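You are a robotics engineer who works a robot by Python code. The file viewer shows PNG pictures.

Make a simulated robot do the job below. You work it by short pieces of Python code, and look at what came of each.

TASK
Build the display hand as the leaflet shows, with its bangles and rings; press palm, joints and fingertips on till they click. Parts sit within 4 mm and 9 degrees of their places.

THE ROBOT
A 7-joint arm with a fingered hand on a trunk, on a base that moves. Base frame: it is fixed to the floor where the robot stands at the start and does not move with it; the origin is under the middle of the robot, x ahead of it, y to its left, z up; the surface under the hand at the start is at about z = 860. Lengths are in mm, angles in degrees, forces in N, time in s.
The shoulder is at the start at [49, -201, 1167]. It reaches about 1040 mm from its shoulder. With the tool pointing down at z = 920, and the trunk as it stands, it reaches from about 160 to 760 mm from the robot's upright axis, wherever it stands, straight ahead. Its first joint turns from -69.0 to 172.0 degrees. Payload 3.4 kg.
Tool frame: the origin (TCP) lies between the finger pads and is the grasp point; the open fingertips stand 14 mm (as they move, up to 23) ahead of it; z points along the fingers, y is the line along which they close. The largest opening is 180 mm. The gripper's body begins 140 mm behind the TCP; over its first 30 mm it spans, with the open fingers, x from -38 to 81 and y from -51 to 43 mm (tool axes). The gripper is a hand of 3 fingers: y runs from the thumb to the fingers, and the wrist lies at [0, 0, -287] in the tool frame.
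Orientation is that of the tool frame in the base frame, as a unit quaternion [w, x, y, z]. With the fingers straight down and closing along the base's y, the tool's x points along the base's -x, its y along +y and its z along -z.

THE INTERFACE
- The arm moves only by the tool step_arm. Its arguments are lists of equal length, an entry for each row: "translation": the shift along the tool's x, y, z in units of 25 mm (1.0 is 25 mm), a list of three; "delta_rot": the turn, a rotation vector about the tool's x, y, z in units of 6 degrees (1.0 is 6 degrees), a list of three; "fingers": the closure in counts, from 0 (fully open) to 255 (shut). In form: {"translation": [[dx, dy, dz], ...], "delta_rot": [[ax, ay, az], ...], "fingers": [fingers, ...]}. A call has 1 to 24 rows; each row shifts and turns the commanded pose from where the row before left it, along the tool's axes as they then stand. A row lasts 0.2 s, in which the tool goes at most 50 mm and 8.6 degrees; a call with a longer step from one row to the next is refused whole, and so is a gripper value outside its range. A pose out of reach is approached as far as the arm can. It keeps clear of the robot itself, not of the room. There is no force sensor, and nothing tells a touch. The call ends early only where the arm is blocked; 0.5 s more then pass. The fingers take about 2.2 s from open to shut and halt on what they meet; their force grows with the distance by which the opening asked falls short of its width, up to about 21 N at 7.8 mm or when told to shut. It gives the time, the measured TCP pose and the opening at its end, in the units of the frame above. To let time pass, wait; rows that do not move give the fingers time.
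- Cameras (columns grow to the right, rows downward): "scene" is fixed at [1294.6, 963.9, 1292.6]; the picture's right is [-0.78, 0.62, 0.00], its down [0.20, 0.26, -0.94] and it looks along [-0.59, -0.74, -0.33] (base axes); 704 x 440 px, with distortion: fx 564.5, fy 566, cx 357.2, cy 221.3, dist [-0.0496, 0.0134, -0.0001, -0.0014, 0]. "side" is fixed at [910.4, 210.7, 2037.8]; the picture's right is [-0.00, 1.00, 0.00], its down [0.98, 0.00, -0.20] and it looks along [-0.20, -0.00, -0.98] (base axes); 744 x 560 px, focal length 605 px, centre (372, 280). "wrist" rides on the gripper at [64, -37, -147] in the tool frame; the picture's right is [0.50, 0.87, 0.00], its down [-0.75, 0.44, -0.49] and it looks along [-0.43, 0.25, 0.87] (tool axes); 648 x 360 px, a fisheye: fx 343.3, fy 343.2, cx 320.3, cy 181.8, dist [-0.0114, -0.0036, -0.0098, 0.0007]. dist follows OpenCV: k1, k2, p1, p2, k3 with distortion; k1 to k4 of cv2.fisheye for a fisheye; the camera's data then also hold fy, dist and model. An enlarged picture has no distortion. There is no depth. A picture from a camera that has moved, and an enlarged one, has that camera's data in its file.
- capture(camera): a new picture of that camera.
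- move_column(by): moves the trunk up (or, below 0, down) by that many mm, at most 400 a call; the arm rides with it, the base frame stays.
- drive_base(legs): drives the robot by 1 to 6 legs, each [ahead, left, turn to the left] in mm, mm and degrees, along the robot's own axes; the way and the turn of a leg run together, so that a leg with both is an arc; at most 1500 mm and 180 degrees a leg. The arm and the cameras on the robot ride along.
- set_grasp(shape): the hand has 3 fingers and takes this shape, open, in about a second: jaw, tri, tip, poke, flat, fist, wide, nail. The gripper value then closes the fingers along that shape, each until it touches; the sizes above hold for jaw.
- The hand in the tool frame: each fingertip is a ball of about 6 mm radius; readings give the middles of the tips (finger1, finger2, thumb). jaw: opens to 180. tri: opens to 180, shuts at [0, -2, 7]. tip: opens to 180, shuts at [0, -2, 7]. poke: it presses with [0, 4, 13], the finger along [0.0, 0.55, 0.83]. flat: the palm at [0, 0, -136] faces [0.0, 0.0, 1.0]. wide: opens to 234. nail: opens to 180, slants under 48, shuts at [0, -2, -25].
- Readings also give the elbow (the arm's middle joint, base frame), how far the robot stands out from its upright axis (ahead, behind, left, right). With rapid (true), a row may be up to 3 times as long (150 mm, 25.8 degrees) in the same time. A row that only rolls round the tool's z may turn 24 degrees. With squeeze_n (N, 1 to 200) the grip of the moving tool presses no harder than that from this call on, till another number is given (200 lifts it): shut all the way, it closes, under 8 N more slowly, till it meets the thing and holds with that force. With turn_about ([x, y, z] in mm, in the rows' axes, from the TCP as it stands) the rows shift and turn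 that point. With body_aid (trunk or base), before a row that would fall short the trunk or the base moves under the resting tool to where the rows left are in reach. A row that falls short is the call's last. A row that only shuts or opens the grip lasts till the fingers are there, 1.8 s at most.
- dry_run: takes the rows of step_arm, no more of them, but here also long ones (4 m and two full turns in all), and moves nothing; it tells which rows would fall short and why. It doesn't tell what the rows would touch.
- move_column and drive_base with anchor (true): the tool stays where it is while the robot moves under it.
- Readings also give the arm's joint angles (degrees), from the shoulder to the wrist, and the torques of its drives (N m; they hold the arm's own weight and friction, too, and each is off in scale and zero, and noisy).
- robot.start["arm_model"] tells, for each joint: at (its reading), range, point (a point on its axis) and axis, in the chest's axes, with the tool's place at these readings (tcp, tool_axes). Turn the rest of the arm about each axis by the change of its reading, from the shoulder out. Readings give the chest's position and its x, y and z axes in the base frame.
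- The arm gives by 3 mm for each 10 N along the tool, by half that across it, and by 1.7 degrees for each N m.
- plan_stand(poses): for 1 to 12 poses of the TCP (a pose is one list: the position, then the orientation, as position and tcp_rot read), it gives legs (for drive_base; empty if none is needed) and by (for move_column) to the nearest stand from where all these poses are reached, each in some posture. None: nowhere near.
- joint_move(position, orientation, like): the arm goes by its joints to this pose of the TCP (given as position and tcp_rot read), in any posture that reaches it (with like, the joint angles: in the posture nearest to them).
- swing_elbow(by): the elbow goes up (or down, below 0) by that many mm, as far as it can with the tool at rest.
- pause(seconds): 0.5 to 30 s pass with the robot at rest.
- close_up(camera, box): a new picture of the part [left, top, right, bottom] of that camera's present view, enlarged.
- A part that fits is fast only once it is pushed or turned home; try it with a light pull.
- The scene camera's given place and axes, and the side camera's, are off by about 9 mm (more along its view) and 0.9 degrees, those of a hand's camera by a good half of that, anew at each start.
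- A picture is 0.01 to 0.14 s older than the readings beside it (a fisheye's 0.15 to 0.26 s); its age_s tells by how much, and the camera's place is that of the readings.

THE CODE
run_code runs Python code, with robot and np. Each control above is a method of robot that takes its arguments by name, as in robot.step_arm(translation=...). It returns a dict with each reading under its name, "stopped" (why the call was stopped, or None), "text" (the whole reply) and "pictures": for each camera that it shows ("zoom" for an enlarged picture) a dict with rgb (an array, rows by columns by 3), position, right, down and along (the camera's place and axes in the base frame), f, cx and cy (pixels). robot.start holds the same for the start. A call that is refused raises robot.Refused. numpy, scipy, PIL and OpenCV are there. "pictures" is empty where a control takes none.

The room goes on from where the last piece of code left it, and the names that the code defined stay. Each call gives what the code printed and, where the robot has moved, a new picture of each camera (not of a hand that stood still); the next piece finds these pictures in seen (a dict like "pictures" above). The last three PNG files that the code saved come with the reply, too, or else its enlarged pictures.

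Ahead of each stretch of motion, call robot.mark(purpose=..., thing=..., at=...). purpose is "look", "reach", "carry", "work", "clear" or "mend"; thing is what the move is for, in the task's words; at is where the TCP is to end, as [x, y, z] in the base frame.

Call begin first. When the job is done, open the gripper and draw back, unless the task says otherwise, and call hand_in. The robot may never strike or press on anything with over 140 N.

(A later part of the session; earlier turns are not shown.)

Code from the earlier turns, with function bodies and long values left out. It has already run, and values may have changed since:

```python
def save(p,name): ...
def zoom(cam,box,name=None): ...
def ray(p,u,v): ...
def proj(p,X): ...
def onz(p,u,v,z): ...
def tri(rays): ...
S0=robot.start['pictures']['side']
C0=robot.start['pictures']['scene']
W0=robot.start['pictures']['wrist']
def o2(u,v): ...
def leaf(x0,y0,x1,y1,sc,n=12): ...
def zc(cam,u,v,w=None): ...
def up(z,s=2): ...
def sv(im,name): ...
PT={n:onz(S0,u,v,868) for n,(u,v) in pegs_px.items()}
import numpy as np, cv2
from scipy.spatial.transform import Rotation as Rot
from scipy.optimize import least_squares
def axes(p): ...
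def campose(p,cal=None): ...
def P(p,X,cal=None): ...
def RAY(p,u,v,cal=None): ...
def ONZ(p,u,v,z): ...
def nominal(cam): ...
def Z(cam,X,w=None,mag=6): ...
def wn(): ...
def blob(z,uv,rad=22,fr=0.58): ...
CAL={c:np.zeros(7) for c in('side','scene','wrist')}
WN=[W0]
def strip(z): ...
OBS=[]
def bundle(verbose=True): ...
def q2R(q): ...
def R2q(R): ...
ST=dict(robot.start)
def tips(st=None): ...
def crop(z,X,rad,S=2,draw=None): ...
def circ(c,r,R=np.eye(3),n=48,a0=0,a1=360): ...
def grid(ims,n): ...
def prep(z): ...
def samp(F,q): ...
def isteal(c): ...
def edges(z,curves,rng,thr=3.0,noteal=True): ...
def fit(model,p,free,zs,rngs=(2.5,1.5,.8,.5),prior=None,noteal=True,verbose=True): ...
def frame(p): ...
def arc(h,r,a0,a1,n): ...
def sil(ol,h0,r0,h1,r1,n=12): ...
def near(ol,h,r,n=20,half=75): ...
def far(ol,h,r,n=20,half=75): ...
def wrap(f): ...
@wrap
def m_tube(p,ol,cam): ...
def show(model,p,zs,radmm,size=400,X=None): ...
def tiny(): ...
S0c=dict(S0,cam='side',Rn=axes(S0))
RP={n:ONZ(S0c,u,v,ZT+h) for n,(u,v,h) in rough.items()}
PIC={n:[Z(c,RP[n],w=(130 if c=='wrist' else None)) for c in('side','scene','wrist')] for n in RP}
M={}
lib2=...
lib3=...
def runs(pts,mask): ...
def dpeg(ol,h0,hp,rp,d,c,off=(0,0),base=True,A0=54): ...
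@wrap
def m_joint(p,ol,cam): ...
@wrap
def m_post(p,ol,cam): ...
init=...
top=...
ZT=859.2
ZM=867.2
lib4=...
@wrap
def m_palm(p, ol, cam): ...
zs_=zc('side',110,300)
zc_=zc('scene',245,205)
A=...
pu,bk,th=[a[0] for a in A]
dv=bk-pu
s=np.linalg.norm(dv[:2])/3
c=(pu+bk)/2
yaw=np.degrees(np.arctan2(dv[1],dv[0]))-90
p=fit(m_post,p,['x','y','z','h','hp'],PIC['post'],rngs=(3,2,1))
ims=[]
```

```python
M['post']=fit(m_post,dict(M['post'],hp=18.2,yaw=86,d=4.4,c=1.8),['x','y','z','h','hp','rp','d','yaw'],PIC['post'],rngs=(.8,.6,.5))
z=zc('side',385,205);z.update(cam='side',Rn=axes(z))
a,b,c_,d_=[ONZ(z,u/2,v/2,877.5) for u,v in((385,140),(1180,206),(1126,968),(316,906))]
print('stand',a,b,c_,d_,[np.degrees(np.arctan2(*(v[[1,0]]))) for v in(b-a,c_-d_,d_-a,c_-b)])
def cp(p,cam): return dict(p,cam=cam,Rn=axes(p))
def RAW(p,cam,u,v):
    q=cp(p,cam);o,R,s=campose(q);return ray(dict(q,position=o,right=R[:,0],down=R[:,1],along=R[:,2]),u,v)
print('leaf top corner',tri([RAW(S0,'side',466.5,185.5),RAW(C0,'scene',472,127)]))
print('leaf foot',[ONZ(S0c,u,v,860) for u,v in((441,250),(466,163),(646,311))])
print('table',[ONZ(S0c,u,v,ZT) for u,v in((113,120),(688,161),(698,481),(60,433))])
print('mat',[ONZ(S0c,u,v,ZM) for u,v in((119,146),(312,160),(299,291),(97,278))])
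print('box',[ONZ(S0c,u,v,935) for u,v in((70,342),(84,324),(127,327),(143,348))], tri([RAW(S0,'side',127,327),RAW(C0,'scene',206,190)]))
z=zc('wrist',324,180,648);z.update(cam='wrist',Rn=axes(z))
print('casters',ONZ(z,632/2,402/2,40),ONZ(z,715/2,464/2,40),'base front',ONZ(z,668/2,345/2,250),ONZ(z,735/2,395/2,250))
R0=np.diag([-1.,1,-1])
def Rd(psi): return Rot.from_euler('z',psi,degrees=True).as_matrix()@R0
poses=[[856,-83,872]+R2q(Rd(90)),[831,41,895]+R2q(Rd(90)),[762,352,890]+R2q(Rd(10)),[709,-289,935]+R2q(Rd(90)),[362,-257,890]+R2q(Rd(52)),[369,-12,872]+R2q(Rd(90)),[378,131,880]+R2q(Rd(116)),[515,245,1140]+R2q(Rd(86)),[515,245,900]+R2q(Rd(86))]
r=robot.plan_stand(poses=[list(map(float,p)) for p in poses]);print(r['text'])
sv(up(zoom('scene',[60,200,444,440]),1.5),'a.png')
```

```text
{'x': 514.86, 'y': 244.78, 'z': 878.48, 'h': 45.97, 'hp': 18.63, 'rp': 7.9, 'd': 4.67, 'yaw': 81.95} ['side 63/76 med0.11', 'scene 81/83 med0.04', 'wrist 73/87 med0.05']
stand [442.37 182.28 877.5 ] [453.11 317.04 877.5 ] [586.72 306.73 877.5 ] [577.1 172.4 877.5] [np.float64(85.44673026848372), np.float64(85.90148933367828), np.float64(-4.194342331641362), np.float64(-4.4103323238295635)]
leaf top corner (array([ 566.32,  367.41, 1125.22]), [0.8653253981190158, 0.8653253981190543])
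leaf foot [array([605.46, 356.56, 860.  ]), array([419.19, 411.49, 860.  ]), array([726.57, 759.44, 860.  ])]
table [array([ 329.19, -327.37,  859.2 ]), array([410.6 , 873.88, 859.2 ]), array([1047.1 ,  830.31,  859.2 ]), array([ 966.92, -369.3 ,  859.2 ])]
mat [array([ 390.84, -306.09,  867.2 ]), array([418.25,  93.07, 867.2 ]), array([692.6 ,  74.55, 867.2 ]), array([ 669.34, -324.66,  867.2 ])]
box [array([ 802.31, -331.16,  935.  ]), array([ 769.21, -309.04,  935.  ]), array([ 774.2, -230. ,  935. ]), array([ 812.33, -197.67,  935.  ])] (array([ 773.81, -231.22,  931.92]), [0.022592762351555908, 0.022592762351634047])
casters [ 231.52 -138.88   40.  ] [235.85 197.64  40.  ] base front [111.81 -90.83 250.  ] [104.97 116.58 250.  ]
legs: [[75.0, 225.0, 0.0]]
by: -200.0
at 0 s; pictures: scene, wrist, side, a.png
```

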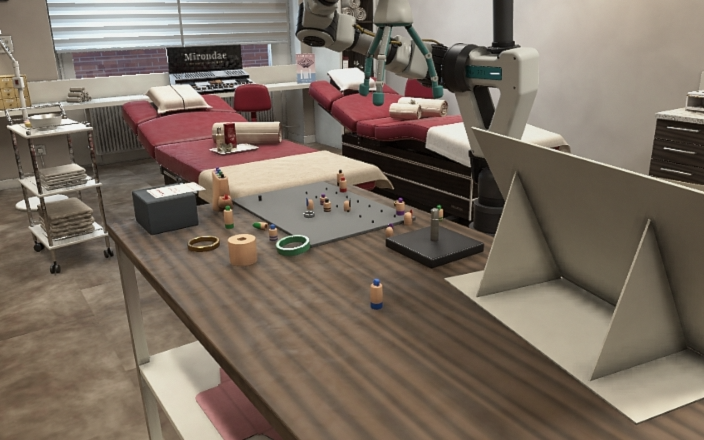

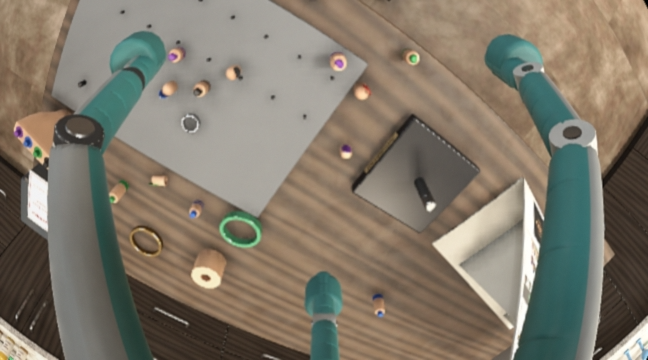

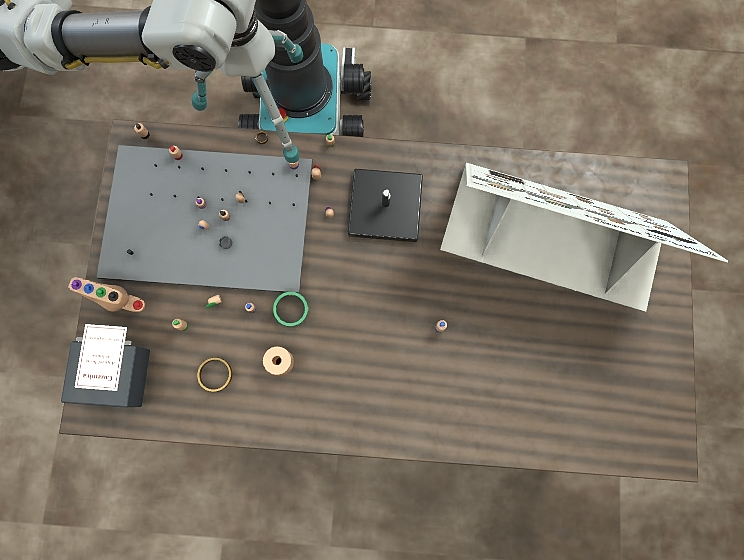

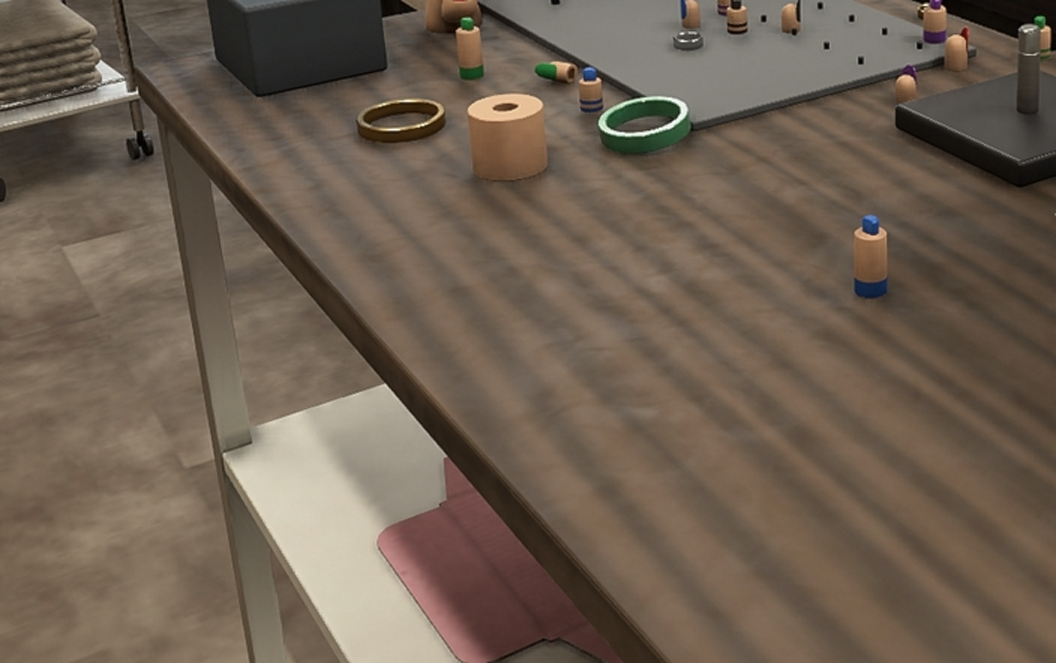

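```python
AM=robot.start['arm_model']
AX=np.array(AM['axis']);AX/=np.linalg.norm(AX,axis=1)[:,None];AP=np.array(AM['point']);Q0=np.array(AM['at']);RG=np.array(AM['range'])
def rod(a,t):
    K=np.array([[0,-a[2],a[1]],[a[2],0,-a[0]],[-a[1],a[0],0]]);return np.eye(3)+np.sin(t)*K+(1-np.cos(t))*K@K
def fk(q,cp_,cR):
    R=np.array(cR);t=np.array(cp_,float);pts=[];ax=[]
    for i in range(7):
        pts.append(R@AP[i]+t);ax.append(R@AX[i])
        Ri=rod(AX[i],np.radians(q[i]-Q0[i]));t=t+R@(AP[i]-Ri@AP[i]);R=R@Ri
    return R@np.array(AM['tcp'])+t,R@np.array(AM['tool_axes']).T,np.array(pts),np.array(ax)
cR0=np.array(robot.start['chest axes']).T;cP0=np.array(robot.start['chest position'])
print(fk(Q0,cP0,cR0)[:3])
def ik(X,R,q0,cp_,cR,j7free=False):
    lo,hi=RG[:,0].copy(),RG[:,1].copy()
    if j7free: lo[6],hi[6]=-720,720
    mid=(RG[:,0]+RG[:,1])/2;hw=(RG[:,1]-RG[:,0])/2
    def res(q):
        p,Rr,_,_=fk(q,cp_,cR);w=((q-mid)/hw)**3*0.3
        if j7free: w[6]=0
        return np.concatenate([(p-X),np.degrees(Rot.from_matrix(Rr@R.T).as_rotvec())*3,w])
    s=least_squares(res,np.clip(q0,lo+.1,hi-.1),bounds=(lo,hi),max_nfev=60);return s.x,np.linalg.norm(s.fun[:6])
T={'bgold':[856,-83,872],'cyl':[831,41,895],'Pblue':[762,352,890],'palm':[709,-289,935],'Pblack':[362,-257,890],'Rgold':[369,-12,872],'Mgreen':[378,131,880],'top':[503,245,1135],'post':[515,245,890],'Mblack':[542,-77,885]}
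for bx,by,bh,dz in[(110,170,0,0),(110,130,15,0),(90,110,25,0),(110,130,15,80),(120,200,0,80)]:
    Rz=Rot.from_euler('z',bh,degrees=True).as_matrix();cp_=Rz@cP0+[bx,by,dz];cR=Rz@cR0
    print('stand',bx,by,bh,dz)
    for n,X in T.items():
        q,e=ik(np.array(X),Rd(90),Q0,cp_,cR,True);print('  ',n,np.round(q),round(e,1),np.round(fk(q,cp_,cR)[2][3]))
tiny()
```

```text
(array([ 437.93,   40.64, 1142.64]), array([[-1.,  0.,  0.],
       [ 0.,  1., -0.],
       [-0., -0., -1.]]), array([[  48.68, -126.4 , 1166.94],
       [  48.7 , -201.3 , 1166.95],
       [ 153.42, -235.79, 1201.12],
       [ 403.64, -286.93, 1292.47],
       [ 454.88, -193.16, 1342.86],
       [ 437.18,   41.02, 1429.83],
       [ 437.31,   40.96, 1374.84]]))
stand 110 170 0 0
   bgold [ 96.  28. -94.  39. -87.  88.  11.] 0.0 [ 514. -183. 1169.]
   cyl [ 99.  22. -95.  48. -86.  89.  26.] 0.0 [ 527. -146. 1184.]
   Pblue [ 98. -13. -96.  31. -83.  89.  43.] 0.0 [ 527.   83. 1181.]
   palm [104.  63. -94.  69. -88.  94.   6.] 0.0 [ 360. -359. 1193.]
   Pblack [ 82. 114. -79. 131. -87.  85.  17.] 0.0 [  34. -395. 1204.]
   Rgold [ 89.  65. -85. 144. -90.  92.  79.] 7.9 [ 351. -366. 1147.]
   Mgreen [104.  31. -98. 136. -88.  83. 105.] 0.0 [ 503. -200. 1211.]
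   top [133.  16. -97.  95. -54.  92.  77.] 0.0 [ 462. -109. 1393.]
   post [ 106.   16. -100.  105.  -82.   80.   87.] 0.0 [ 532. -107. 1232.]
   Mblack [101.  67. -95. 117. -88.  89.  50.] 0.0 [ 341. -372. 1180.]
stand 110 130 15 0
   bgold [ 98.  51. -95.  58. -87.  87.  22.] 0.0 [ 541. -250. 1173.]
   cyl [100.  42. -96.  64. -86.  89.  37.] 0.0 [ 566. -198. 1188.]
   Pblue [ 99.   5. -97.  45. -82.  88.  54.] 0.0 [ 583.   44. 1188.]
   palm [ 95.  84. -82.  82. -91.  98.  13.] 0.0 [ 374. -401. 1171.]
   Pblack [ 82. 138. -83. 139. -85.  80.  17.] 0.0 [  36. -390. 1234.]
   Rgold [ 45.  61. -38. 144. -90. 113.  89.] 31.7 [ 437. -329. 1025.]
   Mgreen [105.  36. -99. 140. -88.  82. 118.] 0.0 [ 576. -162. 1217.]
   top [131.  26. -96.  99. -57.  95.  88.] 0.0 [ 530. -108. 1374.]
   post [103.  27. -97. 109. -85.  84.  97.] 0.0 [ 589. -102. 1211.]
   Mblack [ 88.  83. -81. 126. -90.  92.  58.] 0.0 [ 383. -396. 1161.]
stand 90 110 25 0
   bgold [ 95.  62. -91.  61. -89.  89.  24.] 0.0 [ 545. -258. 1166.]
   cyl [100.  53. -95.  66. -87.  89.  38.] 0.0 [ 573. -206. 1184.]
   Pblue [ 97.  16. -92.  48. -88.  90.  57.] 0.0 [ 595.   37. 1176.]
   palm [ 88.  96. -76.  85. -90.  97.  14.] 0.0 [ 375. -405. 1176.]
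   Pblack [107. 147. -90. 140. -91. 103.  18.] 4.0 [  48. -392. 1105.]
   Rgold [ 27.  64. -19. 144. -90. 115.  90.] 36.8 [ 449. -322. 1014.]
   Mgreen [104.  45. -99. 141. -88.  84. 121.] 0.0 [ 590. -154. 1205.]
   top [ 133.   34. -100.  100.  -58.   96.   90.] 0.0 [ 544. -106. 1368.]
   post [103.  37. -97. 111. -86.  85.  98.] 0.0 [ 600. -100. 1204.]
   Mblack [ 59.  95. -54. 128. -88.  88.  59.] 0.0 [ 388. -399. 1185.]
stand 110 130 15 80
   bgold [ 88.  50. -91.  56. -90.  82.  22.] 0.0 [ 542. -244. 1211.]
   cyl [ 93.  41. -96.  63. -88.  82.  36.] 0.0 [ 567. -195. 1229.]
   Pblue [ 91.   5. -95.  44. -89.  83.  54.] 0.0 [ 581.   47. 1217.]
   palm [ 79.  85. -76.  83. -91.  88.  13.] 0.0 [ 371. -402. 1236.]
   Pblack [ 74. 132. -95. 138. -96.  65.  21.] 0.0 [  76. -404. 1332.]
   Rgold [ 125.   56. -147.  144.  -99.   59.   96.] 22.4 [ 495. -294. 1339.]
   Mgreen [  94.   35. -104.  139. -103.   81.  119.] 0.0 [ 580. -157. 1228.]
   top [121.  27. -94. 105. -66.  91.  93.] 0.0 [ 559. -107. 1401.]
   post [  96.   26. -101.  108.  -93.   80.   97.] 0.0 [ 593.  -97. 1241.]
   Mblack [ 72.  82. -78. 125. -99.  83.  58.] 0.0 [ 385. -394. 1219.]
stand 120 200 0 80
   bgold [ 89.  31. -91.  39. -90.  83.   9.] 0.0 [ 513. -171. 1205.]
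   cyl [ 91.  26. -93.  52. -90.  84.  26.] 0.0 [ 527. -142. 1220.]
   Pblue [ 91.  -6. -96.  41. -89.  84.  47.] 0.0 [ 547.   70. 1217.]
   palm [ 93.  66. -90.  68. -90.  87.   3.] 0.0 [ 356. -339. 1238.]
   Pblack [ 71. 115. -86. 127. -93.  69.  13.] 0.0 [  46. -363. 1305.]
   Rgold [ 128.   58. -147.  144. -102.   60.   80.] 5.3 [ 367. -319. 1340.]
   Mgreen [  95.   35. -105.  139. -102.   80.  105.] 0.0 [ 501. -197. 1234.]
   top [124.  21. -96. 106. -63.  87.  82.] 0.0 [ 494. -112. 1423.]
   post [  96.   20. -102.  109.  -93.   79.   89.] 0.0 [ 541. -104. 1246.]
   Mblack [ 85.  71. -90. 117. -97.  83.  46.] 0.0 [ 322. -354. 1219.]
at 0 s; pictures: a.png
```

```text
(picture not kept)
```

```python
M['post']['yaw']=85.7;YAW=85.7
lib5=r'''
def cnt(gap): return float(np.clip(255*(1-gap/180.),0,255))
def plan(way,R1,g1=None,rot=(0,1),gspan=(0,1),vmax=46,acc=14,wmax=8.3,rc=45,turn=None,vend=None,p0=None,Ra=None,g0=None,wacc=3.5):
    """way: world waypoints of the commanded pose; rot/gspan: fraction of the way in which the turn / the fingers run"""
    p0=CMD['p'] if p0 is None else p0;Ra=CMD['R'] if Ra is None else Ra;g0=CMD['g'] if g0 is None else g0
    g1=g0 if g1 is None else g1
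    W=[np.array(p0,float)]+[np.array(w,float) for w in way];pts=[W[0]]
    for i in range(1,len(W)-1):
        a,b=W[i-1]-W[i],W[i+1]-W[i];la,lb=np.linalg.norm(a),np.linalg.norm(b);r=rc[i-1] if hasattr(rc,'__len__') else rc
        ra=min(r,la*(1 if i==1 else .5));rb=min(r,lb*(1 if i==len(W)-2 else .5));A=W[i]+a/la*ra;B=W[i]+b/lb*rb
        pts+=[(1-t)**2*A+2*t*(1-t)*W[i]+t*t*B for t in np.linspace(0,1,20)]
    pts.append(W[-1]);pts=np.array(pts);s=np.r_[0,np.cumsum(np.linalg.norm(np.diff(pts,axis=0),axis=1)+1e-6)]
    n=600;L=s[-1];u=np.linspace(0,1,n);Pp=np.stack([np.interp(u*L,s,pts[:,k]) for k in range(3)],1)
    f=np.clip((u-rot[0])/(rot[1]-rot[0]),0,1)
    if turn is None:
        rv=Rot.from_matrix(R1@Ra.T).as_rotvec();Rf=lambda t:Rot.from_rotvec(rv*t).as_matrix()@Ra;ang=np.degrees(np.linalg.norm(rv))
    else:
        Rz=lambda a:Rot.from_euler('z',a,degrees=True).as_matrix();rv=Rot.from_matrix(Rz(-turn)@R1@Ra.T).as_rotvec()
        Rf=lambda t:Rz(turn*t)@Rot.from_rotvec(rv*t).as_matrix()@Ra;ang=np.hypot(turn,np.degrees(np.linalg.norm(rv)))
    ds=max(L/(n-1),1e-6);dth=np.abs(np.diff(f))*ang
    # progress in rows at full speed, then ease in and out
    dt=np.maximum(ds/vmax,dth/wmax)
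    sm=(np.arange(n-1)+.5)*ds;v0=np.sqrt(2*acc*sm);v1=np.sqrt(2*(vend or acc)*(L-sm)+1e-9)
    dt=np.maximum(dt,ds/np.minimum(v0,v1))
    if ang>1:
        fm=(f[1:]+f[:-1])/2*ang;dt=np.maximum(dt,dth/np.sqrt(2*wacc*np.maximum(np.minimum(fm,ang-fm),.05)))
    t=np.r_[0,np.cumsum(dt)];N=max(int(np.ceil(t[-1]-1e-6)),1);uu=np.interp(np.linspace(0,t[-1],N+1),t,u)
    out=[]
    for x in uu[1:]:
        out.append((np.array([np.interp(x,u,Pp[:,k]) for k in range(3)]),Rf(np.clip((x-rot[0])/(rot[1]-rot[0]),0,1)),g0+(g1-g0)*np.clip((x-gspan[0])/(gspan[1]-gspan[0]),0,1)))
    return out
def rows(seq,p=None,R=None):
    p=CMD['p'] if p is None else p;R=CMD['R'] if R is None else R;T=[];D=[];G=[]
    for q,Rq,g in seq:
        T.append([float(v) for v in R.T@(q-p)/25]);D.append([float(v) for v in np.degrees(Rot.from_matrix(R.T@Rq).as_rotvec())/6]);G.append(float(g));p,R=q,Rq
    return dict(translation=T,delta_rot=D,fingers=G)
def dry(seq):
    if len(seq)>24: seq=[seq[int(round(i))] for i in np.linspace(0,len(seq)-1,24)]
    print(robot.dry_run(**rows(seq))['text'])
def upd(r):
    global ST
    ST=r
    if r.get('pictures') and 'wrist' in r['pictures']: WN[0]=r['pictures']['wrist']
    else: wn()
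    e=np.array(r['position'])-CMD['p'];er=np.degrees(Rot.from_matrix(toolR()@CMD['R'].T).as_rotvec())
    LOG.append((r['t'],CMD['p'].copy(),CMD['R'].copy(),np.array(r['position']),toolR(),r['joint angles'],r['joint torques']))
    print('t',r['t'],'pos',r['position'],'err',e,er,'gap',r['finger_gap'],'stop',r['stopped'],'q',np.round(r['joint angles']).astype(int))
def toolR(): return axes(WN[0])@RM.T
def go(seq,**kw):
    k=int(np.ceil(len(seq)/24));m=int(np.ceil(len(seq)/k))
    for i in range(0,len(seq),m):
        s=seq[i:i+m];r=robot.step_arm(**rows(s),**kw)
        CMD.update(p=s[-1][0].copy(),R=s[-1][1].copy(),g=s[-1][2]);upd(r)
        if r['stopped'] or 'short' in r['text']: print(r['text']);return r
    return r
def mark(purpose,thing,at): robot.mark(purpose=purpose,thing=thing,at=[float(round(v,1)) for v in at])
'''
exec(lib5);LOG=[]
print(q2R(ST['tcp_rot']).T@axes(W0), q2R(ST['tcp_rot']).T@(W0['position']-np.array(ST['position'])))
c30,s30=np.cos(np.radians(30)),.5;Mm=q2R(ST['tcp_rot']).T@axes(W0);a=np.arccos(Mm[2,2]);print(np.degrees(a))
al=np.array([-np.sin(a)*c30,np.sin(a)*s30,np.cos(a)]);ri=np.array([s30,c30,0]);RM=np.stack([ri,np.cross(al,ri),al],1)
print(np.degrees(Rot.from_matrix(RM.T@Mm).as_rotvec()))
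CMD=dict(p=np.array(ST['position']),R=toolR(),g=0.)
seq=plan([[660,40,1040]],Rd(86),cnt(80));print(len(seq));dry(seq)
tiny()
```

```text
[[ 0.5  -0.75 -0.43]
 [ 0.87  0.44  0.24]
 [ 0.   -0.49  0.87]] [  64.19  -35.41 -147.11]
29.463189057443593
[ 0.   -0.12 -0.01]
13
every row is in reach
fingertips at the last pose, as now bent (base frame): [[605.0, -38.0, 1034.0], [617.0, 127.0, 1034.0], [755.0, 35.0, 1034.0]]
at 0 s; pictures: scene, wrist, side, a.png
```

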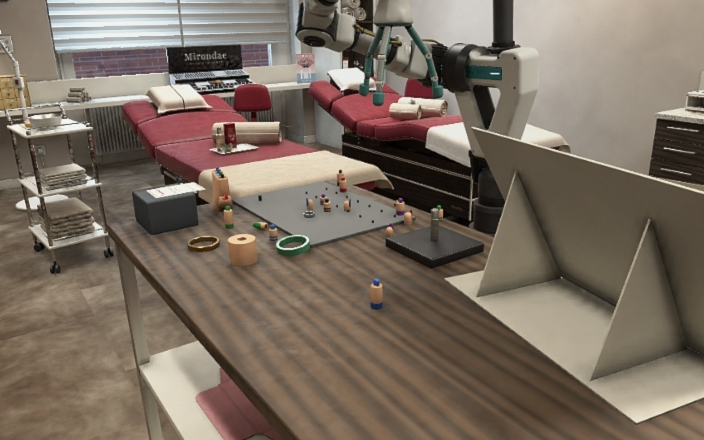

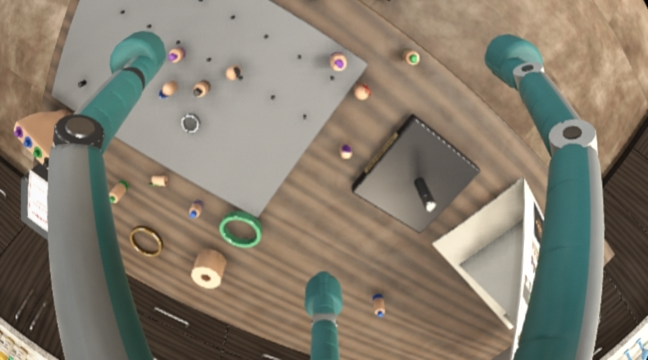

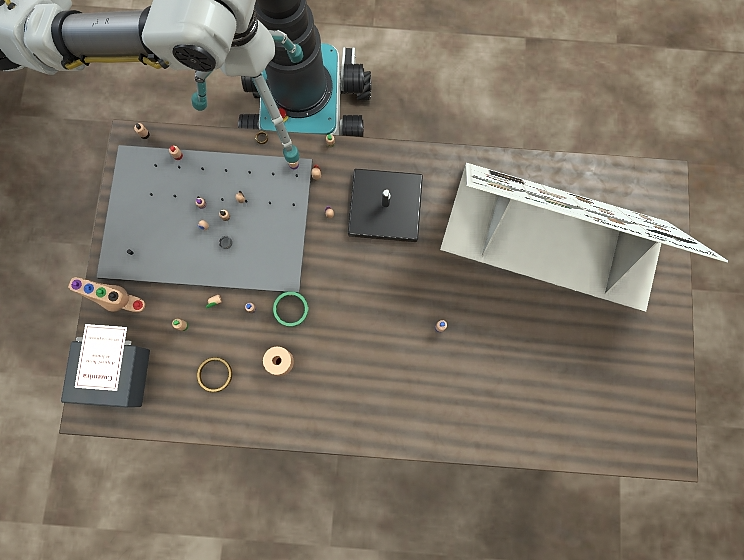

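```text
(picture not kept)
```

```python
def rel():
    R=toolR();print('  cam in tool',R.T@(WN[0]['position']-np.array(ST['position'])),'rot diff',np.degrees(Rot.from_matrix(q2R(ST['tcp_rot'])@R.T).as_rotvec()),'tips',ST['fingertips'])
mark('reach','wrist piece',[660,40,1040])
go(seq);rel()
VIEW=[0]
def pegobs(maxoff=22):
    VIEW[0]+=1;k=0
    for n,X in PT.items():
        if not(n[0]=='p' and n[1:].isdigit()): continue
        p=cp(WN[0],'wrist');o,R,_=campose(p);c=(X-o)@R
        u,v=proj(WN[0],X)[0]
        if c[2]<50 or not(10<u<638 and 10<v<350): continue
        z=Z('wrist',X,w=130);uv=P(z,X)[0];sc=z['f']/c[2]
        b=blob(z,uv,rad=int((11 if n=='p14' else 8)*sc*np.linalg.norm(c)/c[2]),fr=0.62)
        if b is None or np.linalg.norm(b[0]-uv)>maxoff*sc/5: continue
        print(n,np.round((b[0]-uv)/sc,1),round(b[1]/sc**2),end='; ');k+=1
        OBS.append(dict(p=strip(z),n=n,uv=b[0],s=0.1*sc,view=VIEW[0]))
    print()
pegobs()
mark('reach','wrist piece',[660,40,1040])
r=robot.drive_base(legs=[[92,215,0]],anchor=True);upd(r);print(r['text']);rel()
pegobs()
tiny()
```

```text
t 3.9 pos [657.9, 41.4, 1040.5] err [-2.1  1.4  0.5] [0.08 0.14 0.06] gap 79.4 stop None q [110   8 -89  50 -81 101  47]
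  cam in tool [  63.73  -37.92 -147.07] rot diff [-0.08  0.03 -0.03] tips [[40.2, 23.6, 7.4], [-40.2, 23.8, 7.0], [-0.6, -46.0, 7.3]]
p5 [-0.7 -3.9] 20; 
t 9.0 pos [657.3, 30.3, 1040.6] err [-2.7 -9.7  0.6] [ 0.1   0.02 -0.17] gap 79.3 stop None q [110  42 -86  86 -80 104  49]
t: 9.0
position: [657.3, 30.3, 1040.6]
tcp_rot: [0.0, -0.681, 0.732, 0.001]
finger_gap: 79.3
shape: jaw
fingertips: [[40.2, 23.6, 7.4], [-40.2, 23.8, 7.0], [-0.6, -46.0, 7.3]]
joint angles: [109.7, 42.5, -86.3, 86.3, -80.5, 103.8, 49.2]
joint torques: [23.23, -3.34, 8.5, -1.58, 0.61, 0.28, -0.06]
elbow: [434.1, -233.2, 1243.4]
trunk travel left (down, up): [-273.0, 269.0]
robot x, y, heading: [88.9, 208.3, -0.1]
stands out: [667.0, 284.0, 253.0, 517.0]
chest position: [124.7, 202.5, 1166.7]
chest axes: [[0.9948, -0.0027, -0.1014], [0.0031, 1.0, 0.004], [0.1014, -0.0043, 0.9948]]
  cam in tool [  62.36  -36.39 -147.42] rot diff [-0.02  0.06  0.03] tips [[40.2, 23.6, 7.4], [-40.2, 23.8, 7.0], [-0.6, -46.0, 7.3]]
at 9 s; pictures: scene, wrist, side, a.png
```

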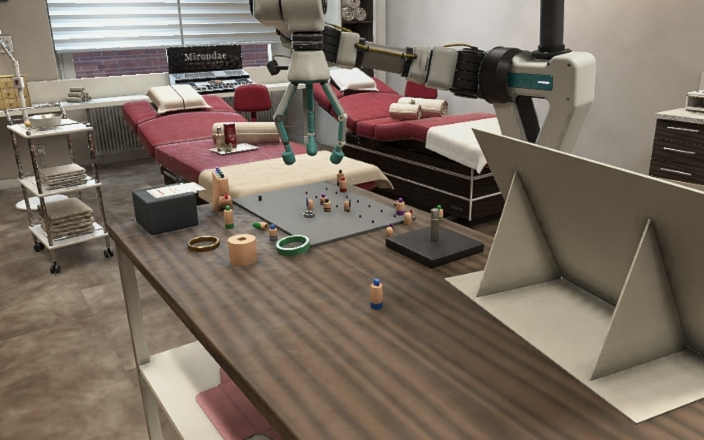

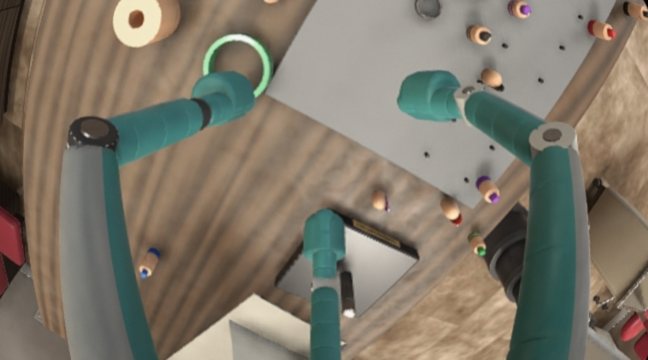

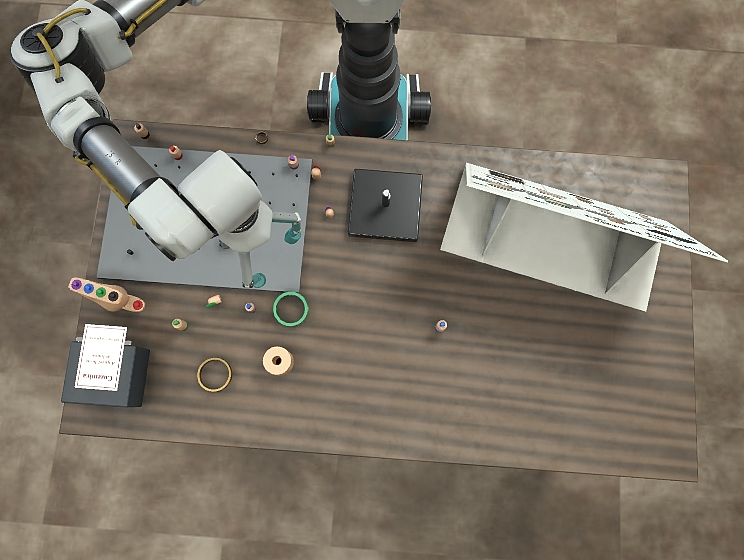

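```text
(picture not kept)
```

```python
OBS=[o for o in OBS if 'view' not in o]
ims=[]
for n,X in PT.items():
    u,v=proj(WN[0],X)[0]
    if not(5<u<643 and 5<v<355): continue
    z=Z('wrist',X,w=130);o,R,_=campose(z);sc=z['f']/((X-o)@R[:,2]);im=crop(z,X,int(20*sc),100/int(20*sc),draw=[(X[None],(255,0,0))]);cv2.putText(im,n,(2,12),0,.45,(255,255,0));ims.append(im)
sv(grid(ims,7),'a.png')
ims=[]
for cam in('scene','side','wrist'):
    for t in tips():
        z=Z(cam,t,w=160 if cam=='wrist' else None);o,R,_=campose(z)
        d=(t-o)/np.linalg.norm(t-o);e1=np.cross(d,R[:,1]);e1/=np.linalg.norm(e1);B=np.stack([e1,np.cross(d,e1),d],1)
        rad=200 if cam=='wrist' else 75
        ims.append(crop(z,t,rad,S=180/rad,draw=[(circ(t,6,B),(255,0,0),'line'),(t[None],(255,255,0))]))
sv(grid(ims,3),'b.png')
```

```text
at 9 s; pictures: a.png, b.png
```

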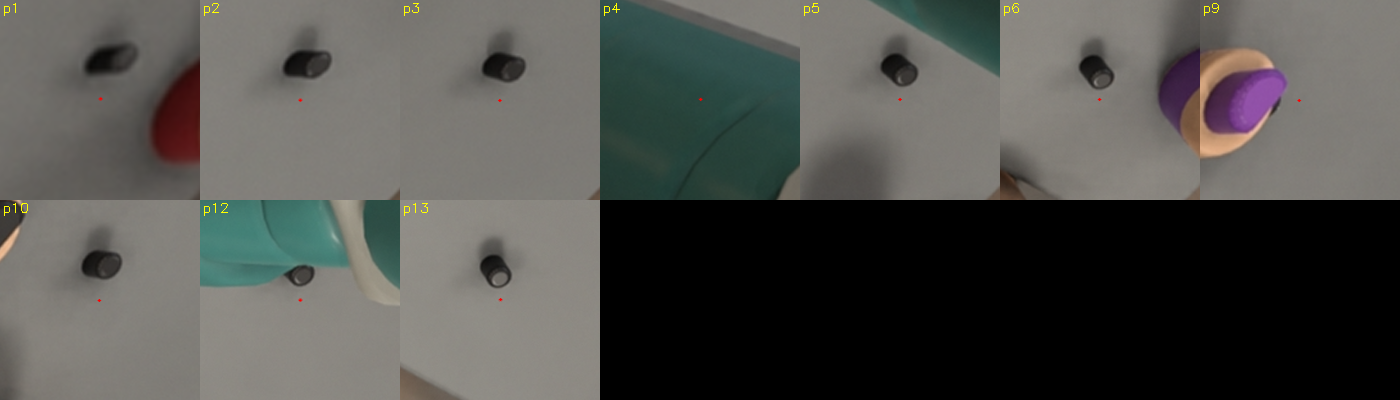

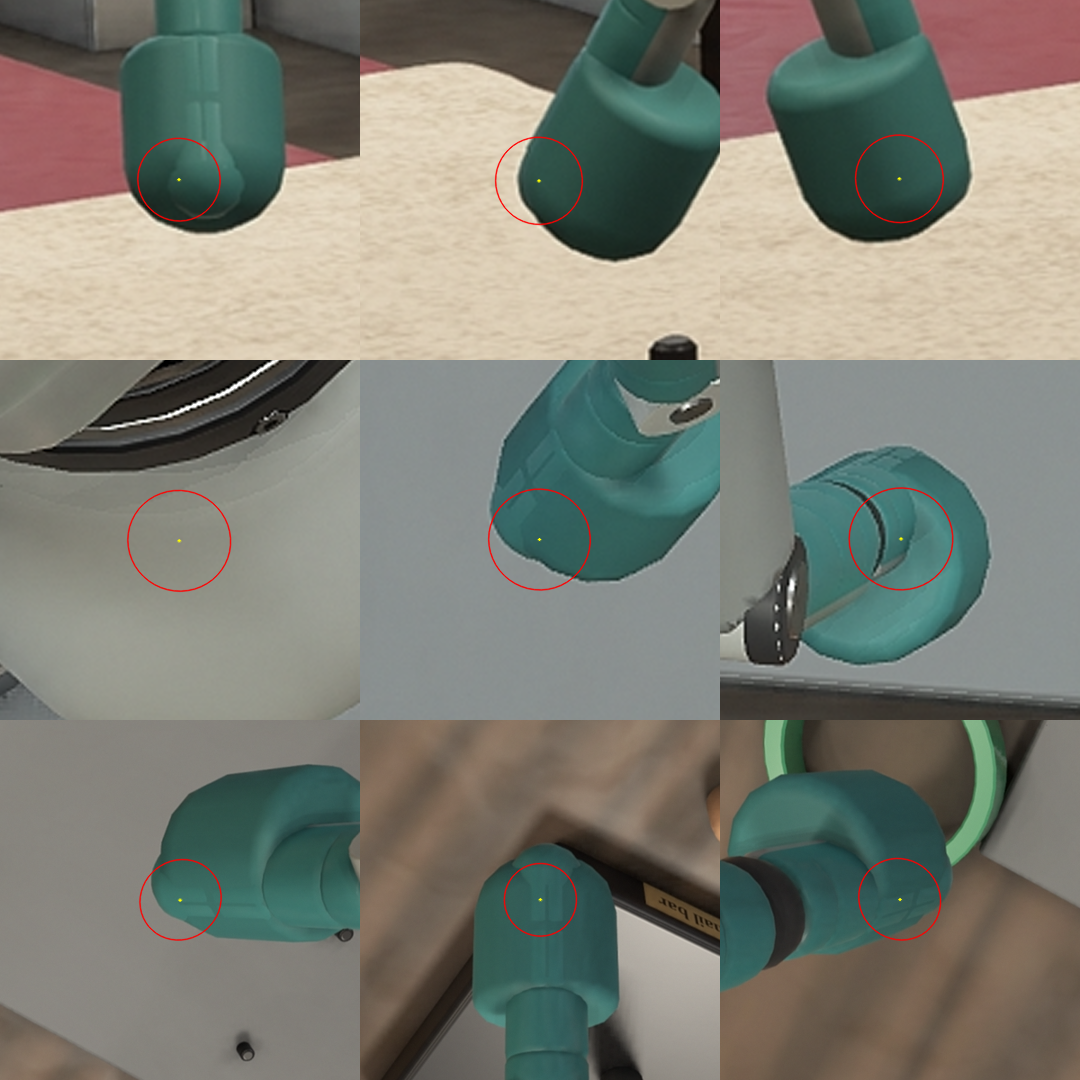

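```python
lib6=r'''
def hullcurve(now,fz,ol,n=40,keep=None):
    c=fz.mean(0);d=c-ol;d/=np.linalg.norm(d);e1=np.cross(d,[.3,.5,.81]);e1/=np.linalg.norm(e1);e2=np.cross(d,e1)
    X=fz-ol;q=np.stack([X@e1,X@e2],1)/(X@d)[:,None]*1000
    h=cv2.convexHull(q.astype(np.float32),returnPoints=False)[:,0];h=np.r_[h,h[0]]
    s=np.r_[0,np.cumsum(np.linalg.norm(np.diff(q[h],axis=0),axis=1))];t=(np.arange(n)+.5)/n*s[-1]
    out=np.stack([np.interp(t,s,now[h,k]) for k in range(3)],1)
    if keep is None: return [out]
    return runs(out,keep(np.stack([np.interp(t,s,fz[h,k]) for k in range(3)],1)))
AA=np.radians(np.arange(0,360,11.25))
def sleeve(p):
    prof=[(p['st']+1.2,p['Rs']),(p['st'],p['Rs']-1.5)]+[(p['sb']-p['ch']+p['ch']*np.sin(b),p['Rs']*np.cos(b)) for b in np.radians([0,15,30,45,60,75,89])]
    return np.vstack([np.stack([p['e']+r*np.cos(AA),r*np.sin(AA),s+0*AA],1) for s,r in prof])
SPH=np.array([[np.cos(a)*np.cos(b),np.sin(a)*np.cos(b),np.sin(b)] for a in AA[::2] for b in np.radians(np.arange(-80,90,16))])
def fframe(t,th):
    u=np.array([t[0],t[1],0.]);u/=np.linalg.norm(u);z=np.array([0,0,1.]);a=np.radians(th)
    X=u*np.cos(a)+z*np.sin(a);Zz=z*np.cos(a)-u*np.sin(a);return np.stack([X,np.cross(Zz,X),Zz],1)
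@wrap
def m_hand(p,ol,cam):
    f=p.get('_fz',p);out=[]
    A,B=np.vstack([sleeve(p),SPH*p['rb']]),np.vstack([sleeve(f),SPH*f['rb']])
    for k,t in enumerate(p['tips']):
        if (cam,k) in p.get('skip',()): continue
        F,Ff=fframe(t,p['th']),fframe(t,f['th'])
        def keep(X):
            L=(X-t)@Ff;return (L[:,2]>f['st']+2.5)|(L[:,0]>10)
        out+=hullcurve(A@F.T+t,B@Ff.T+t,ol,50,keep)
    return out
def cleantips():
    t=np.array(ST['fingertips'],float);r=np.hypot(t[:,0],t[:,1]);a=np.radians([30,150,270]);return np.stack([r*np.cos(a),r*np.sin(a),t[:,2]*0+t[:,2].mean()],1)
def toolP(): return np.array(WN[0]['position'])-toolR()@np.array([64,-37,-147.])
'''
exec(lib6)
X=toolP();print(X)
HP=[Z('scene',X-[0,0,5]),Z('side',X-[0,0,5])]
hp=dict(x=X[0]-2,y=X[1]+3,z=X[2],R0=toolR(),yaw=0,tips=cleantips(),th=27,e=5.7,Rs=11.7,st=-20,sb=6.5,ch=8,rb=6,skip=[('side',0)])
hp=fit(m_hand,hp,['x','y','z','th'],HP,rngs=(4,3,2,1),noteal=False)
hp=fit(m_hand,hp,['x','y','z','yaw','th','e','Rs','st','sb','ch'],HP,rngs=(1,.7,.5),noteal=False)
HW=Z('wrist',X,w=340)
hw=fit(m_hand,dict(hp,x=X[0],y=X[1],z=X[2],skip=[]),['x','y','z'],[HW],rngs=(4,3,2,1),noteal=False)
hw=fit(m_hand,hw,['x','y','z','yaw','tx','ty'],[HW],rngs=(1,.6),noteal=False,prior=dict(tx=.1,ty=.1,yaw=.1))
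sv(grid(show(m_hand,hp,HP,62,640)+show(m_hand,hw,[HW],70,640),3),'a.png')
```

```text
[ 656.81   31.98 1041.03]
{'x': 652.57, 'y': 30.46, 'z': 1041.05, 'th': 31.28} ['scene 63/109 med0.17', 'side 35/87 med0.32']
{'x': 652.43, 'y': 30.24, 'z': 1041.34, 'yaw': 0.31, 'th': 32.03, 'e': 5.73, 'Rs': 11.89, 'st': -19.79, 'sb': 7.01, 'ch': 9.52} ['scene 79/110 med0.07', 'side 58/88 med0.17']
{'x': 657.16, 'y': 26.65, 'z': 1041.31} ['wrist 78/134 med0.15']
Traceback (most recent call last):
  File "code20", line 42, in <module>
    hw=fit(m_hand,hw,['x','y','z','yaw','tx','ty'],[HW],rngs=(1,.6),noteal=False,prior=dict(tx=.1,ty=.1,yaw=.1))
KeyError: 'tx'
at 9 s; pictures: 267_zoom.png, 268_zoom.png, 269_zoom.png
```

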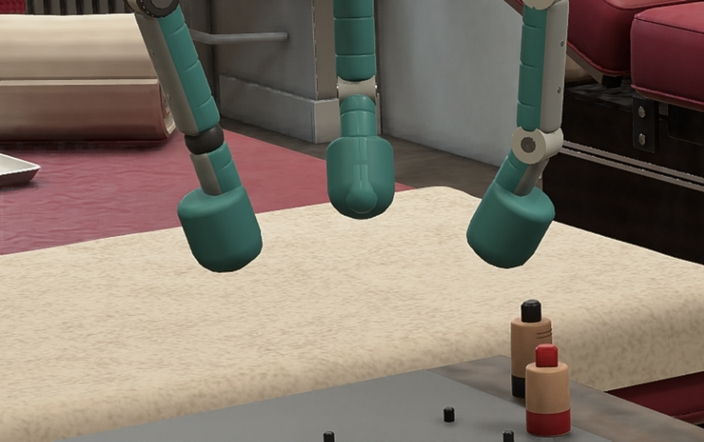

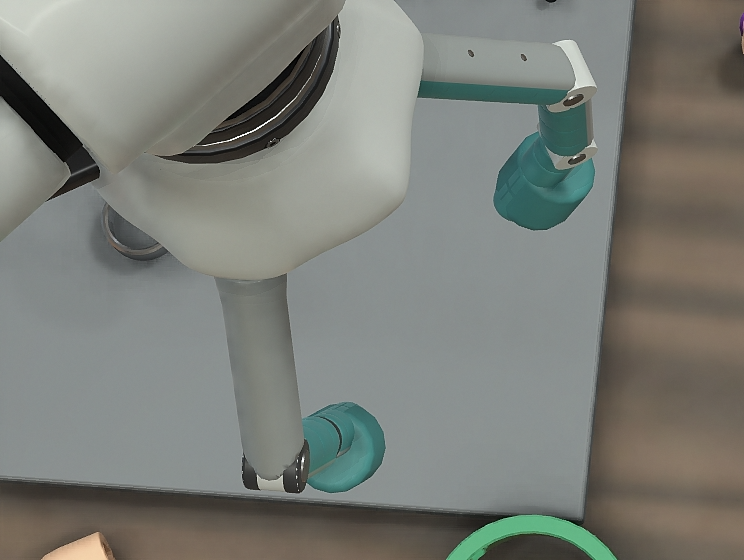

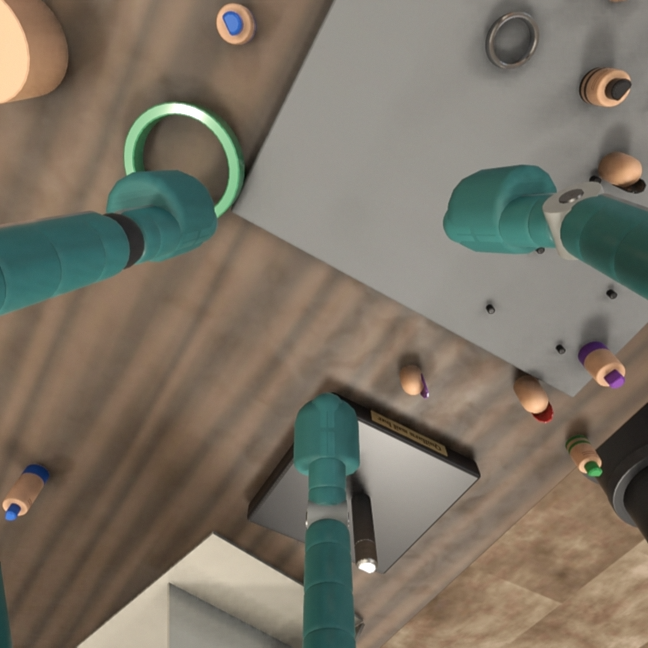

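```python
lib7=r'''
PM=np.array([64,-37,-147.])
def campose(p,cal=None,vw=None):
    cal=CAL if cal is None else cal;c=cal[p['cam']]
    if p['cam']=='wrist':
        t,Rt=(VW if vw is None else vw)[p.get('view',VIEW[0])];o=t+Rt@PM;R=Rt@RM
    else: R=p['Rn'];o=np.array(p['position'],float)
    return o+R@c[:3], R@Rot.from_rotvec(np.radians(c[3:6])).as_matrix(), 1+c[6]/100
def P(p,X,cal=None,vw=None):
    o,R,s=campose(p,cal,vw);c=(np.atleast_2d(X)-o)@R
    return np.stack([c[:,0]/c[:,2]*p['f']*s+p['cx'],c[:,1]/c[:,2]*p.get('fy',p['f'])*s+p['cy']],1)
_Z=Z
def Z(cam,X,w=None,mag=6):
    z=_Z(cam,X,w,mag);z['view']=VIEW[0];return z
def newview():
    VIEW[0]+=1;t=(toolP()+np.array(ST['position']))/2;VM[VIEW[0]]=(t,toolR());VW[VIEW[0]]=(t.copy(),toolR())
def obs2d(model,p,z,ref,rngs=(1.5,.8,.5),noteal=True,minfrac=.45):
    """shift the model across the line of sight; returns the picture position of ref"""
    o,R,_=campose(z);d=(ref-o)/np.linalg.norm(ref-o);e1=np.cross(d,R[:,1]);e1/=np.linalg.norm(e1);e2=np.cross(d,e1)
    cs=model(p,o,z['cam'])
    if not cs: return None
    m=lambda q,o_,cam:[c+q['a']*e1+q['b']*e2 for c in cs]
    q=fit(m,dict(a=0.,b=0.),['a','b'],[z],rngs=rngs,noteal=noteal,verbose=False)
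    c2=m(q,o,0);sc=z['f']/((ref-o)@R[:,2]);E,N,ok,w=edges(z,c2,max(2,.5*sc),noteal=noteal)
    good=ok&(abs(((P(z,np.vstack(c2))-E)*N).sum(1))/sc<.3)
    if good.mean()<minfrac or np.linalg.eigvalsh(N[good].T@N[good])[0]<4: return None
    return P(z,ref+q['a']*e1+q['b']*e2)[0],sc,(q['a'],q['b'])
def bundle(verbose=True):
    names=[n for n in PT if sum(o['n']==n for o in OBS)>=2]
    obs=[o for o in OBS if o['n'] in names or 'tool' in o]
    vs=sorted({o['p'].get('view',0) for o in obs if o['p']['cam']=='wrist' or 'tool' in o})
    cams=['side','scene','wrist'];k0=21+3*len(names)
    x0=np.concatenate([CAL[c] for c in cams]+[PT[n] for n in names]+[np.r_[VW[v][0]-VM[v][0],np.degrees(Rot.from_matrix(VW[v][1]@VM[v][1].T).as_rotvec())] for v in vs])
    def un(x): return {c:x[7*i:7*i+7] for i,c in enumerate(cams)},{n:x[21+3*i:24+3*i] for i,n in enumerate(names)},{v:(VM[v][0]+x[k0+6*i:k0+6*i+3],Rot.from_rotvec(np.radians(x[k0+6*i+3:k0+6*i+6])).as_matrix()@VM[v][1]) for i,v in enumerate(vs)}
    def resid(cal,pt,vw):
        cache={};r=[]
        for o in obs:
            p=o['p'];v=p.get('view',0);key=(p['cam'],v if p['cam']=='wrist' else 0)
            if key not in cache: cache[key]=campose(dict(p,view=v),cal,vw)
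            oo,R,s=cache[key];X=vw[v][0]+vw[v][1]@o['tool'] if 'tool' in o else pt[o['n']];c=(X-oo)@R
            r.append(((c[0]/c[2]*p['f']*s+p['cx']-o['uv'][0])/o['s'],(c[1]/c[2]*p.get('fy',p['f'])*s+p['cy']-o['uv'][1])/o['s']))
        return np.array(r)
    def res(x):
        cal,pt,vw=un(x);r=list(resid(cal,pt,vw).ravel())
        for c in cams:
            k=0.6 if c=='wrist' else 1
            r+=list(cal[c]/np.array([5*k,5*k,8*k,.55*k,.55*k,.55*k,0.2]))
        zz=np.array([pt[n][2] for n in names if n[0]=='p' and n[1:].isdigit() and n!='p14'])
        r+=list((zz-zz.mean())/0.05)
        r+=list(x[k0:]/np.tile([.8,.8,.3,.07,.07,.1],len(vs)))
        return np.array(r)
    s=least_squares(res,x0,loss='soft_l1',f_scale=2,max_nfev=25)
    cal,pt,vw=un(s.x);CAL.update(cal);PT.update(pt);VW.update(vw);r=resid(cal,pt,vw)
    if verbose:
        for c in cams: print(c,CAL[c],'rms/s',np.sqrt(np.mean([np.sum(a**2) for a,o in zip(r,obs) if o['p']['cam']==c])).round(2))
        print('worst',[(obs[i]['p']['cam'],obs[i]['p'].get('view',0),obs[i]['n'],r[i].round(1).tolist()) for i in np.argsort(-np.linalg.norm(r,axis=1))[:5]])
        for i,v in enumerate(vs): print('view',v,s.x[k0+6*i:k0+6*i+6])
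def handobs(hp,z,rngs=(1.5,.8,.5),s=.15):
    for k,t in enumerate(hp['tips']):
        if (z['cam'],k) in hp.get('skip',()): continue
        c,R=frame(hp);b=obs2d(m_hand,dict(hp,skip=[(z['cam'],j) for j in range(3) if j!=k]),z,c+R@t,rngs,noteal=False,minfrac=.4)
        if b: OBS.append(dict(p=strip(z),n='f%d'%k,tool=t.copy(),uv=b[0],s=s*b[1]))
        print(z['cam'],'f',k,None if b is None else np.round(b[2],2),end='; ')
'''
def strip(z): return {k:v for k,v in z.items() if k not in('rgb','F')}
VIEW[0]=0;R00=axes(W0)@RM.T;t00=W0['position']-R00@np.array([64,-37,-147.])
VM={0:((t00+np.array(robot.start['position']))/2,R00)};VW={0:(t00,R00)}
exec(lib7);newview();VW[1]=(toolP(),toolR())
for o in OBS: o['p']['view']=0
for n in PIC:
    for z in PIC[n]: z['view']=0
for z in HP+[HW]: z['view']=1
MODEL={n:m_joint for n in init};MODEL.update(post=m_post,cyl=m_tube,palm=m_palm)
def refpt(n): c,R=frame(M[n]);return c+R@[0,0,M[n]['h']*(1 if n=='palm' else .7)]
for n in MODEL:
    PT[n]=refpt(n)
    for z in PIC[n]:
        b=obs2d(MODEL[n],M[n],z,PT[n],rngs=(.8,.5))
        if b: OBS.append(dict(p=strip(z),n=n,uv=b[0],s=.1*b[1]))
for z in HP: handobs(hp,z)
handobs(dict(hp,x=hw['x'],y=hw['y'],z=hw['z'],skip=[]),HW)
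for n in('p2','p3','p5','p6','p10','p13'):
    z=Z('wrist',PT[n],w=130);o,R,_=campose(z);sc=z['f']/((PT[n]-o)@R[:,2]);b=blob(z,P(z,PT[n])[0]+[0,-6.3*sc],rad=int(9*sc),fr=.55)
    if b: OBS.append(dict(p=strip(z),n=n,uv=b[0],s=.15*sc))
    print(n,b is not None,end=' ')
print();bundle()
tiny()
```

```text
scene f 0 [0.04 0.05]; scene f 1 [-0.02 -0.05]; scene f 2 [-0.3   1.73]; side f 1 [ 0.06 -0.26]; side f 2 [0.02 0.11]; wrist f 0 [-0.13  0.07]; wrist f 1 [0.01 0.11]; wrist f 2 [ 0.26 -0.7 ]; p2 True p3 True p5 True p6 True p10 True p13 True 
side [ 3.83  0.3  -3.72 -0.3   0.28 -0.37 -0.06] rms/s 0.53
scene [-0.61  6.66 -1.55 -0.15  0.29  1.1  -0.02] rms/s 1.85
wrist [-3.03  4.17  0.89 -0.88  0.09 -0.22  0.05] rms/s 0.85
worst [('scene', 1, 'f2', [-1.1, 9.2]), ('wrist', 1, 'f2', [1.2, -3.1]), ('scene', 1, 'f1', [-0.2, -2.3]), ('wrist', 1, 'p10', [-1.5, 0.3]), ('side', 1, 'f2', [1.3, 0.7])]
view 0 [-0.93 -0.22  0.03 -0.03  0.08  0.06]
view 1 [ 0.83  0.09 -0.01  0.05 -0.09 -0.06]
at 9 s; pictures: a.png
```

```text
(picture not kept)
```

```python
lib6=lib6.replace("F,Ff=fframe(t,p['th']),fframe(t,f['th'])","key='tht' if k==2 else 'th';F,Ff=fframe(t,p[key]),fframe(t,f[key])");exec(lib6)
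OLD={n:refpt(n) for n in MODEL}
def handfit(th,tht,cams=('scene','side','wrist'),skip=(),free=('th','tht'),rngs=(1.5,1,.6),zs=None):
    t,R=VW[VIEW[0]]
    zs=zs or [Z(c,t-[0,0,8],w=(int(90+ST['finger_gap']*2.6) if c=='wrist' else None)) for c in cams]
    p=dict(SLV,x=t[0],y=t[1],z=t[2],R0=R,yaw=0,tips=cleantips(),th=th,tht=tht,skip=list(skip))
    return fit(m_hand,p,list(free),zs,rngs=rngs,noteal=False),zs
SLV=dict(e=5.73,Rs=11.85,st=-19.8,sb=7.0,ch=9.5,rb=6)
hp,_=handfit(32,21,skip=[('side',0)],free=('th','tht','x','y','z','e','Rs','st','sb','ch'),zs=HP+[HW])
SLV={k:hp[k] for k in SLV}
OBS=[o for o in OBS if 'tool' not in o]
for z in HP+[HW]: handobs(hp,z,(.8,.5))
def shiftall():
    for n in MODEL:
        d=PT[n]-refpt(n);M[n].update(x=M[n]['x']+d[0],y=M[n]['y']+d[1],z=M[n]['z']+d[2])
shiftall()
def addobj(names,cams=('wrist',),rngs=(1.5,.8,.5)):
    for n in names:
        for c in cams:
            if c=='wrist':
                u,v=proj(WN[0],PT[n])[0]
                if not(15<u<633 and 15<v<345): continue
            z=Z(c,PT[n],w=170 if c=='wrist' else None);b=obs2d(MODEL[n],M[n],z,PT[n],rngs=rngs)
            if b: OBS.append(dict(p=strip(z),n=n,uv=b[0],s=.12*b[1]))
            print(n,c,None if b is None else np.round(b[2],2),end='; ')
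    print()
addobj(['Ppurple','Mblack','Mpurple','Pblue','Mgreen','post','cyl','Pred'])
bundle();shiftall()
for n in MODEL: print(n,PT[n]-OLD[n],np.round([M[n][k] for k in 'xyz'],2))
sv(grid(show(m_hand,hp,HP,62,600)+show(m_hand,hp,[HW],70,600),3),'a.png')
```

```text
{'th': 30.48, 'tht': 18.13, 'x': 658.0, 'y': 31.28, 'z': 1039.35, 'e': 5.5, 'Rs': 11.86, 'st': -20.8, 'sb': 6.11, 'ch': 9.95} ['scene 104/109 med0.05', 'side 66/84 med0.08', 'wrist 109/130 med0.08']
scene f 0 [-0.03  0.02]; scene f 1 [ 0.06 -0.11]; scene f 2 [0.02 0.05]; side f 1 [ 0.16 -0.08]; side f 2 [-0.05  0.05]; wrist f 0 [-0.01 -0.08]; wrist f 1 [0.   0.04]; wrist f 2 [0.02 0.04]; Ppurple wrist [-0.1  -0.09]; Mblack wrist [-0.39  0.12]; Mpurple wrist [-0.27 -0.07]; Pblue wrist [ 1.4 -0.6]; Mgreen wrist [ 0.03 -0.18]; post wrist [ 0.2  -0.54]; cyl wrist [0.29 0.86]; Pred wrist [ 0.25 -0.38]; 
side [ 5.14  0.78 -6.2  -0.28  0.23 -0.37 -0.05] rms/s 0.75
scene [-0.5   5.68 -3.07 -0.17  0.29  1.11 -0.08] rms/s 0.51
wrist [-3.29  5.11 -0.28 -0.82  0.18 -0.26  0.2 ] rms/s 0.68
worst [('side', 1, 'f1', [2.0, 0.4]), ('wrist', 1, 'f0', [1.4, -1.0]), ('side', 1, 'f2', [1.4, 1.0]), ('wrist', 1, 'cyl', [-0.4, 1.5]), ('wrist', 1, 'Pred', [0.2, -1.2])]
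view 0 [-1.66 -0.72  0.46 -0.01 -0.02 -0.01]
view 1 [ 1.43  0.51 -0.44 -0.02 -0.02 -0.02]
Pblack [ 5.49 -1.21 -0.73] [ 367.75 -258.7   858.47]
Pred [ 5.5  -0.62 -0.57] [ 416.84 -183.16  866.63]
Ppurple [ 4.71  0.18 -0.58] [434.43  56.74 866.62]
Pgreen [ 6.75  0.57 -0.39] [ 769.21 -149.61  858.81]
Pblue [ 5.19  2.57 -0.12] [767.   354.37 859.08]
Mpurple [ 5.7  -0.16 -0.5 ] [ 521.83 -127.21  866.7 ]
Mblack [ 5.62  0.09 -0.38] [547.34 -77.18 866.82]
Mblue [ 6.27  1.03 -0.31] [733.59 -17.27 858.89]
Mgreen [ 4.35  0.37 -0.53] [382.17 130.92 858.67]
post [ 4.48  1.27 -0.38] [519.34 246.04 878.1 ]
cyl [ 6.52  1.62 -0.21] [837.74  43.08 858.62]
palm [ 6.92 -0.28 -0.32] [ 715.83 -289.69  858.88]
at 9 s; pictures: a.png
```

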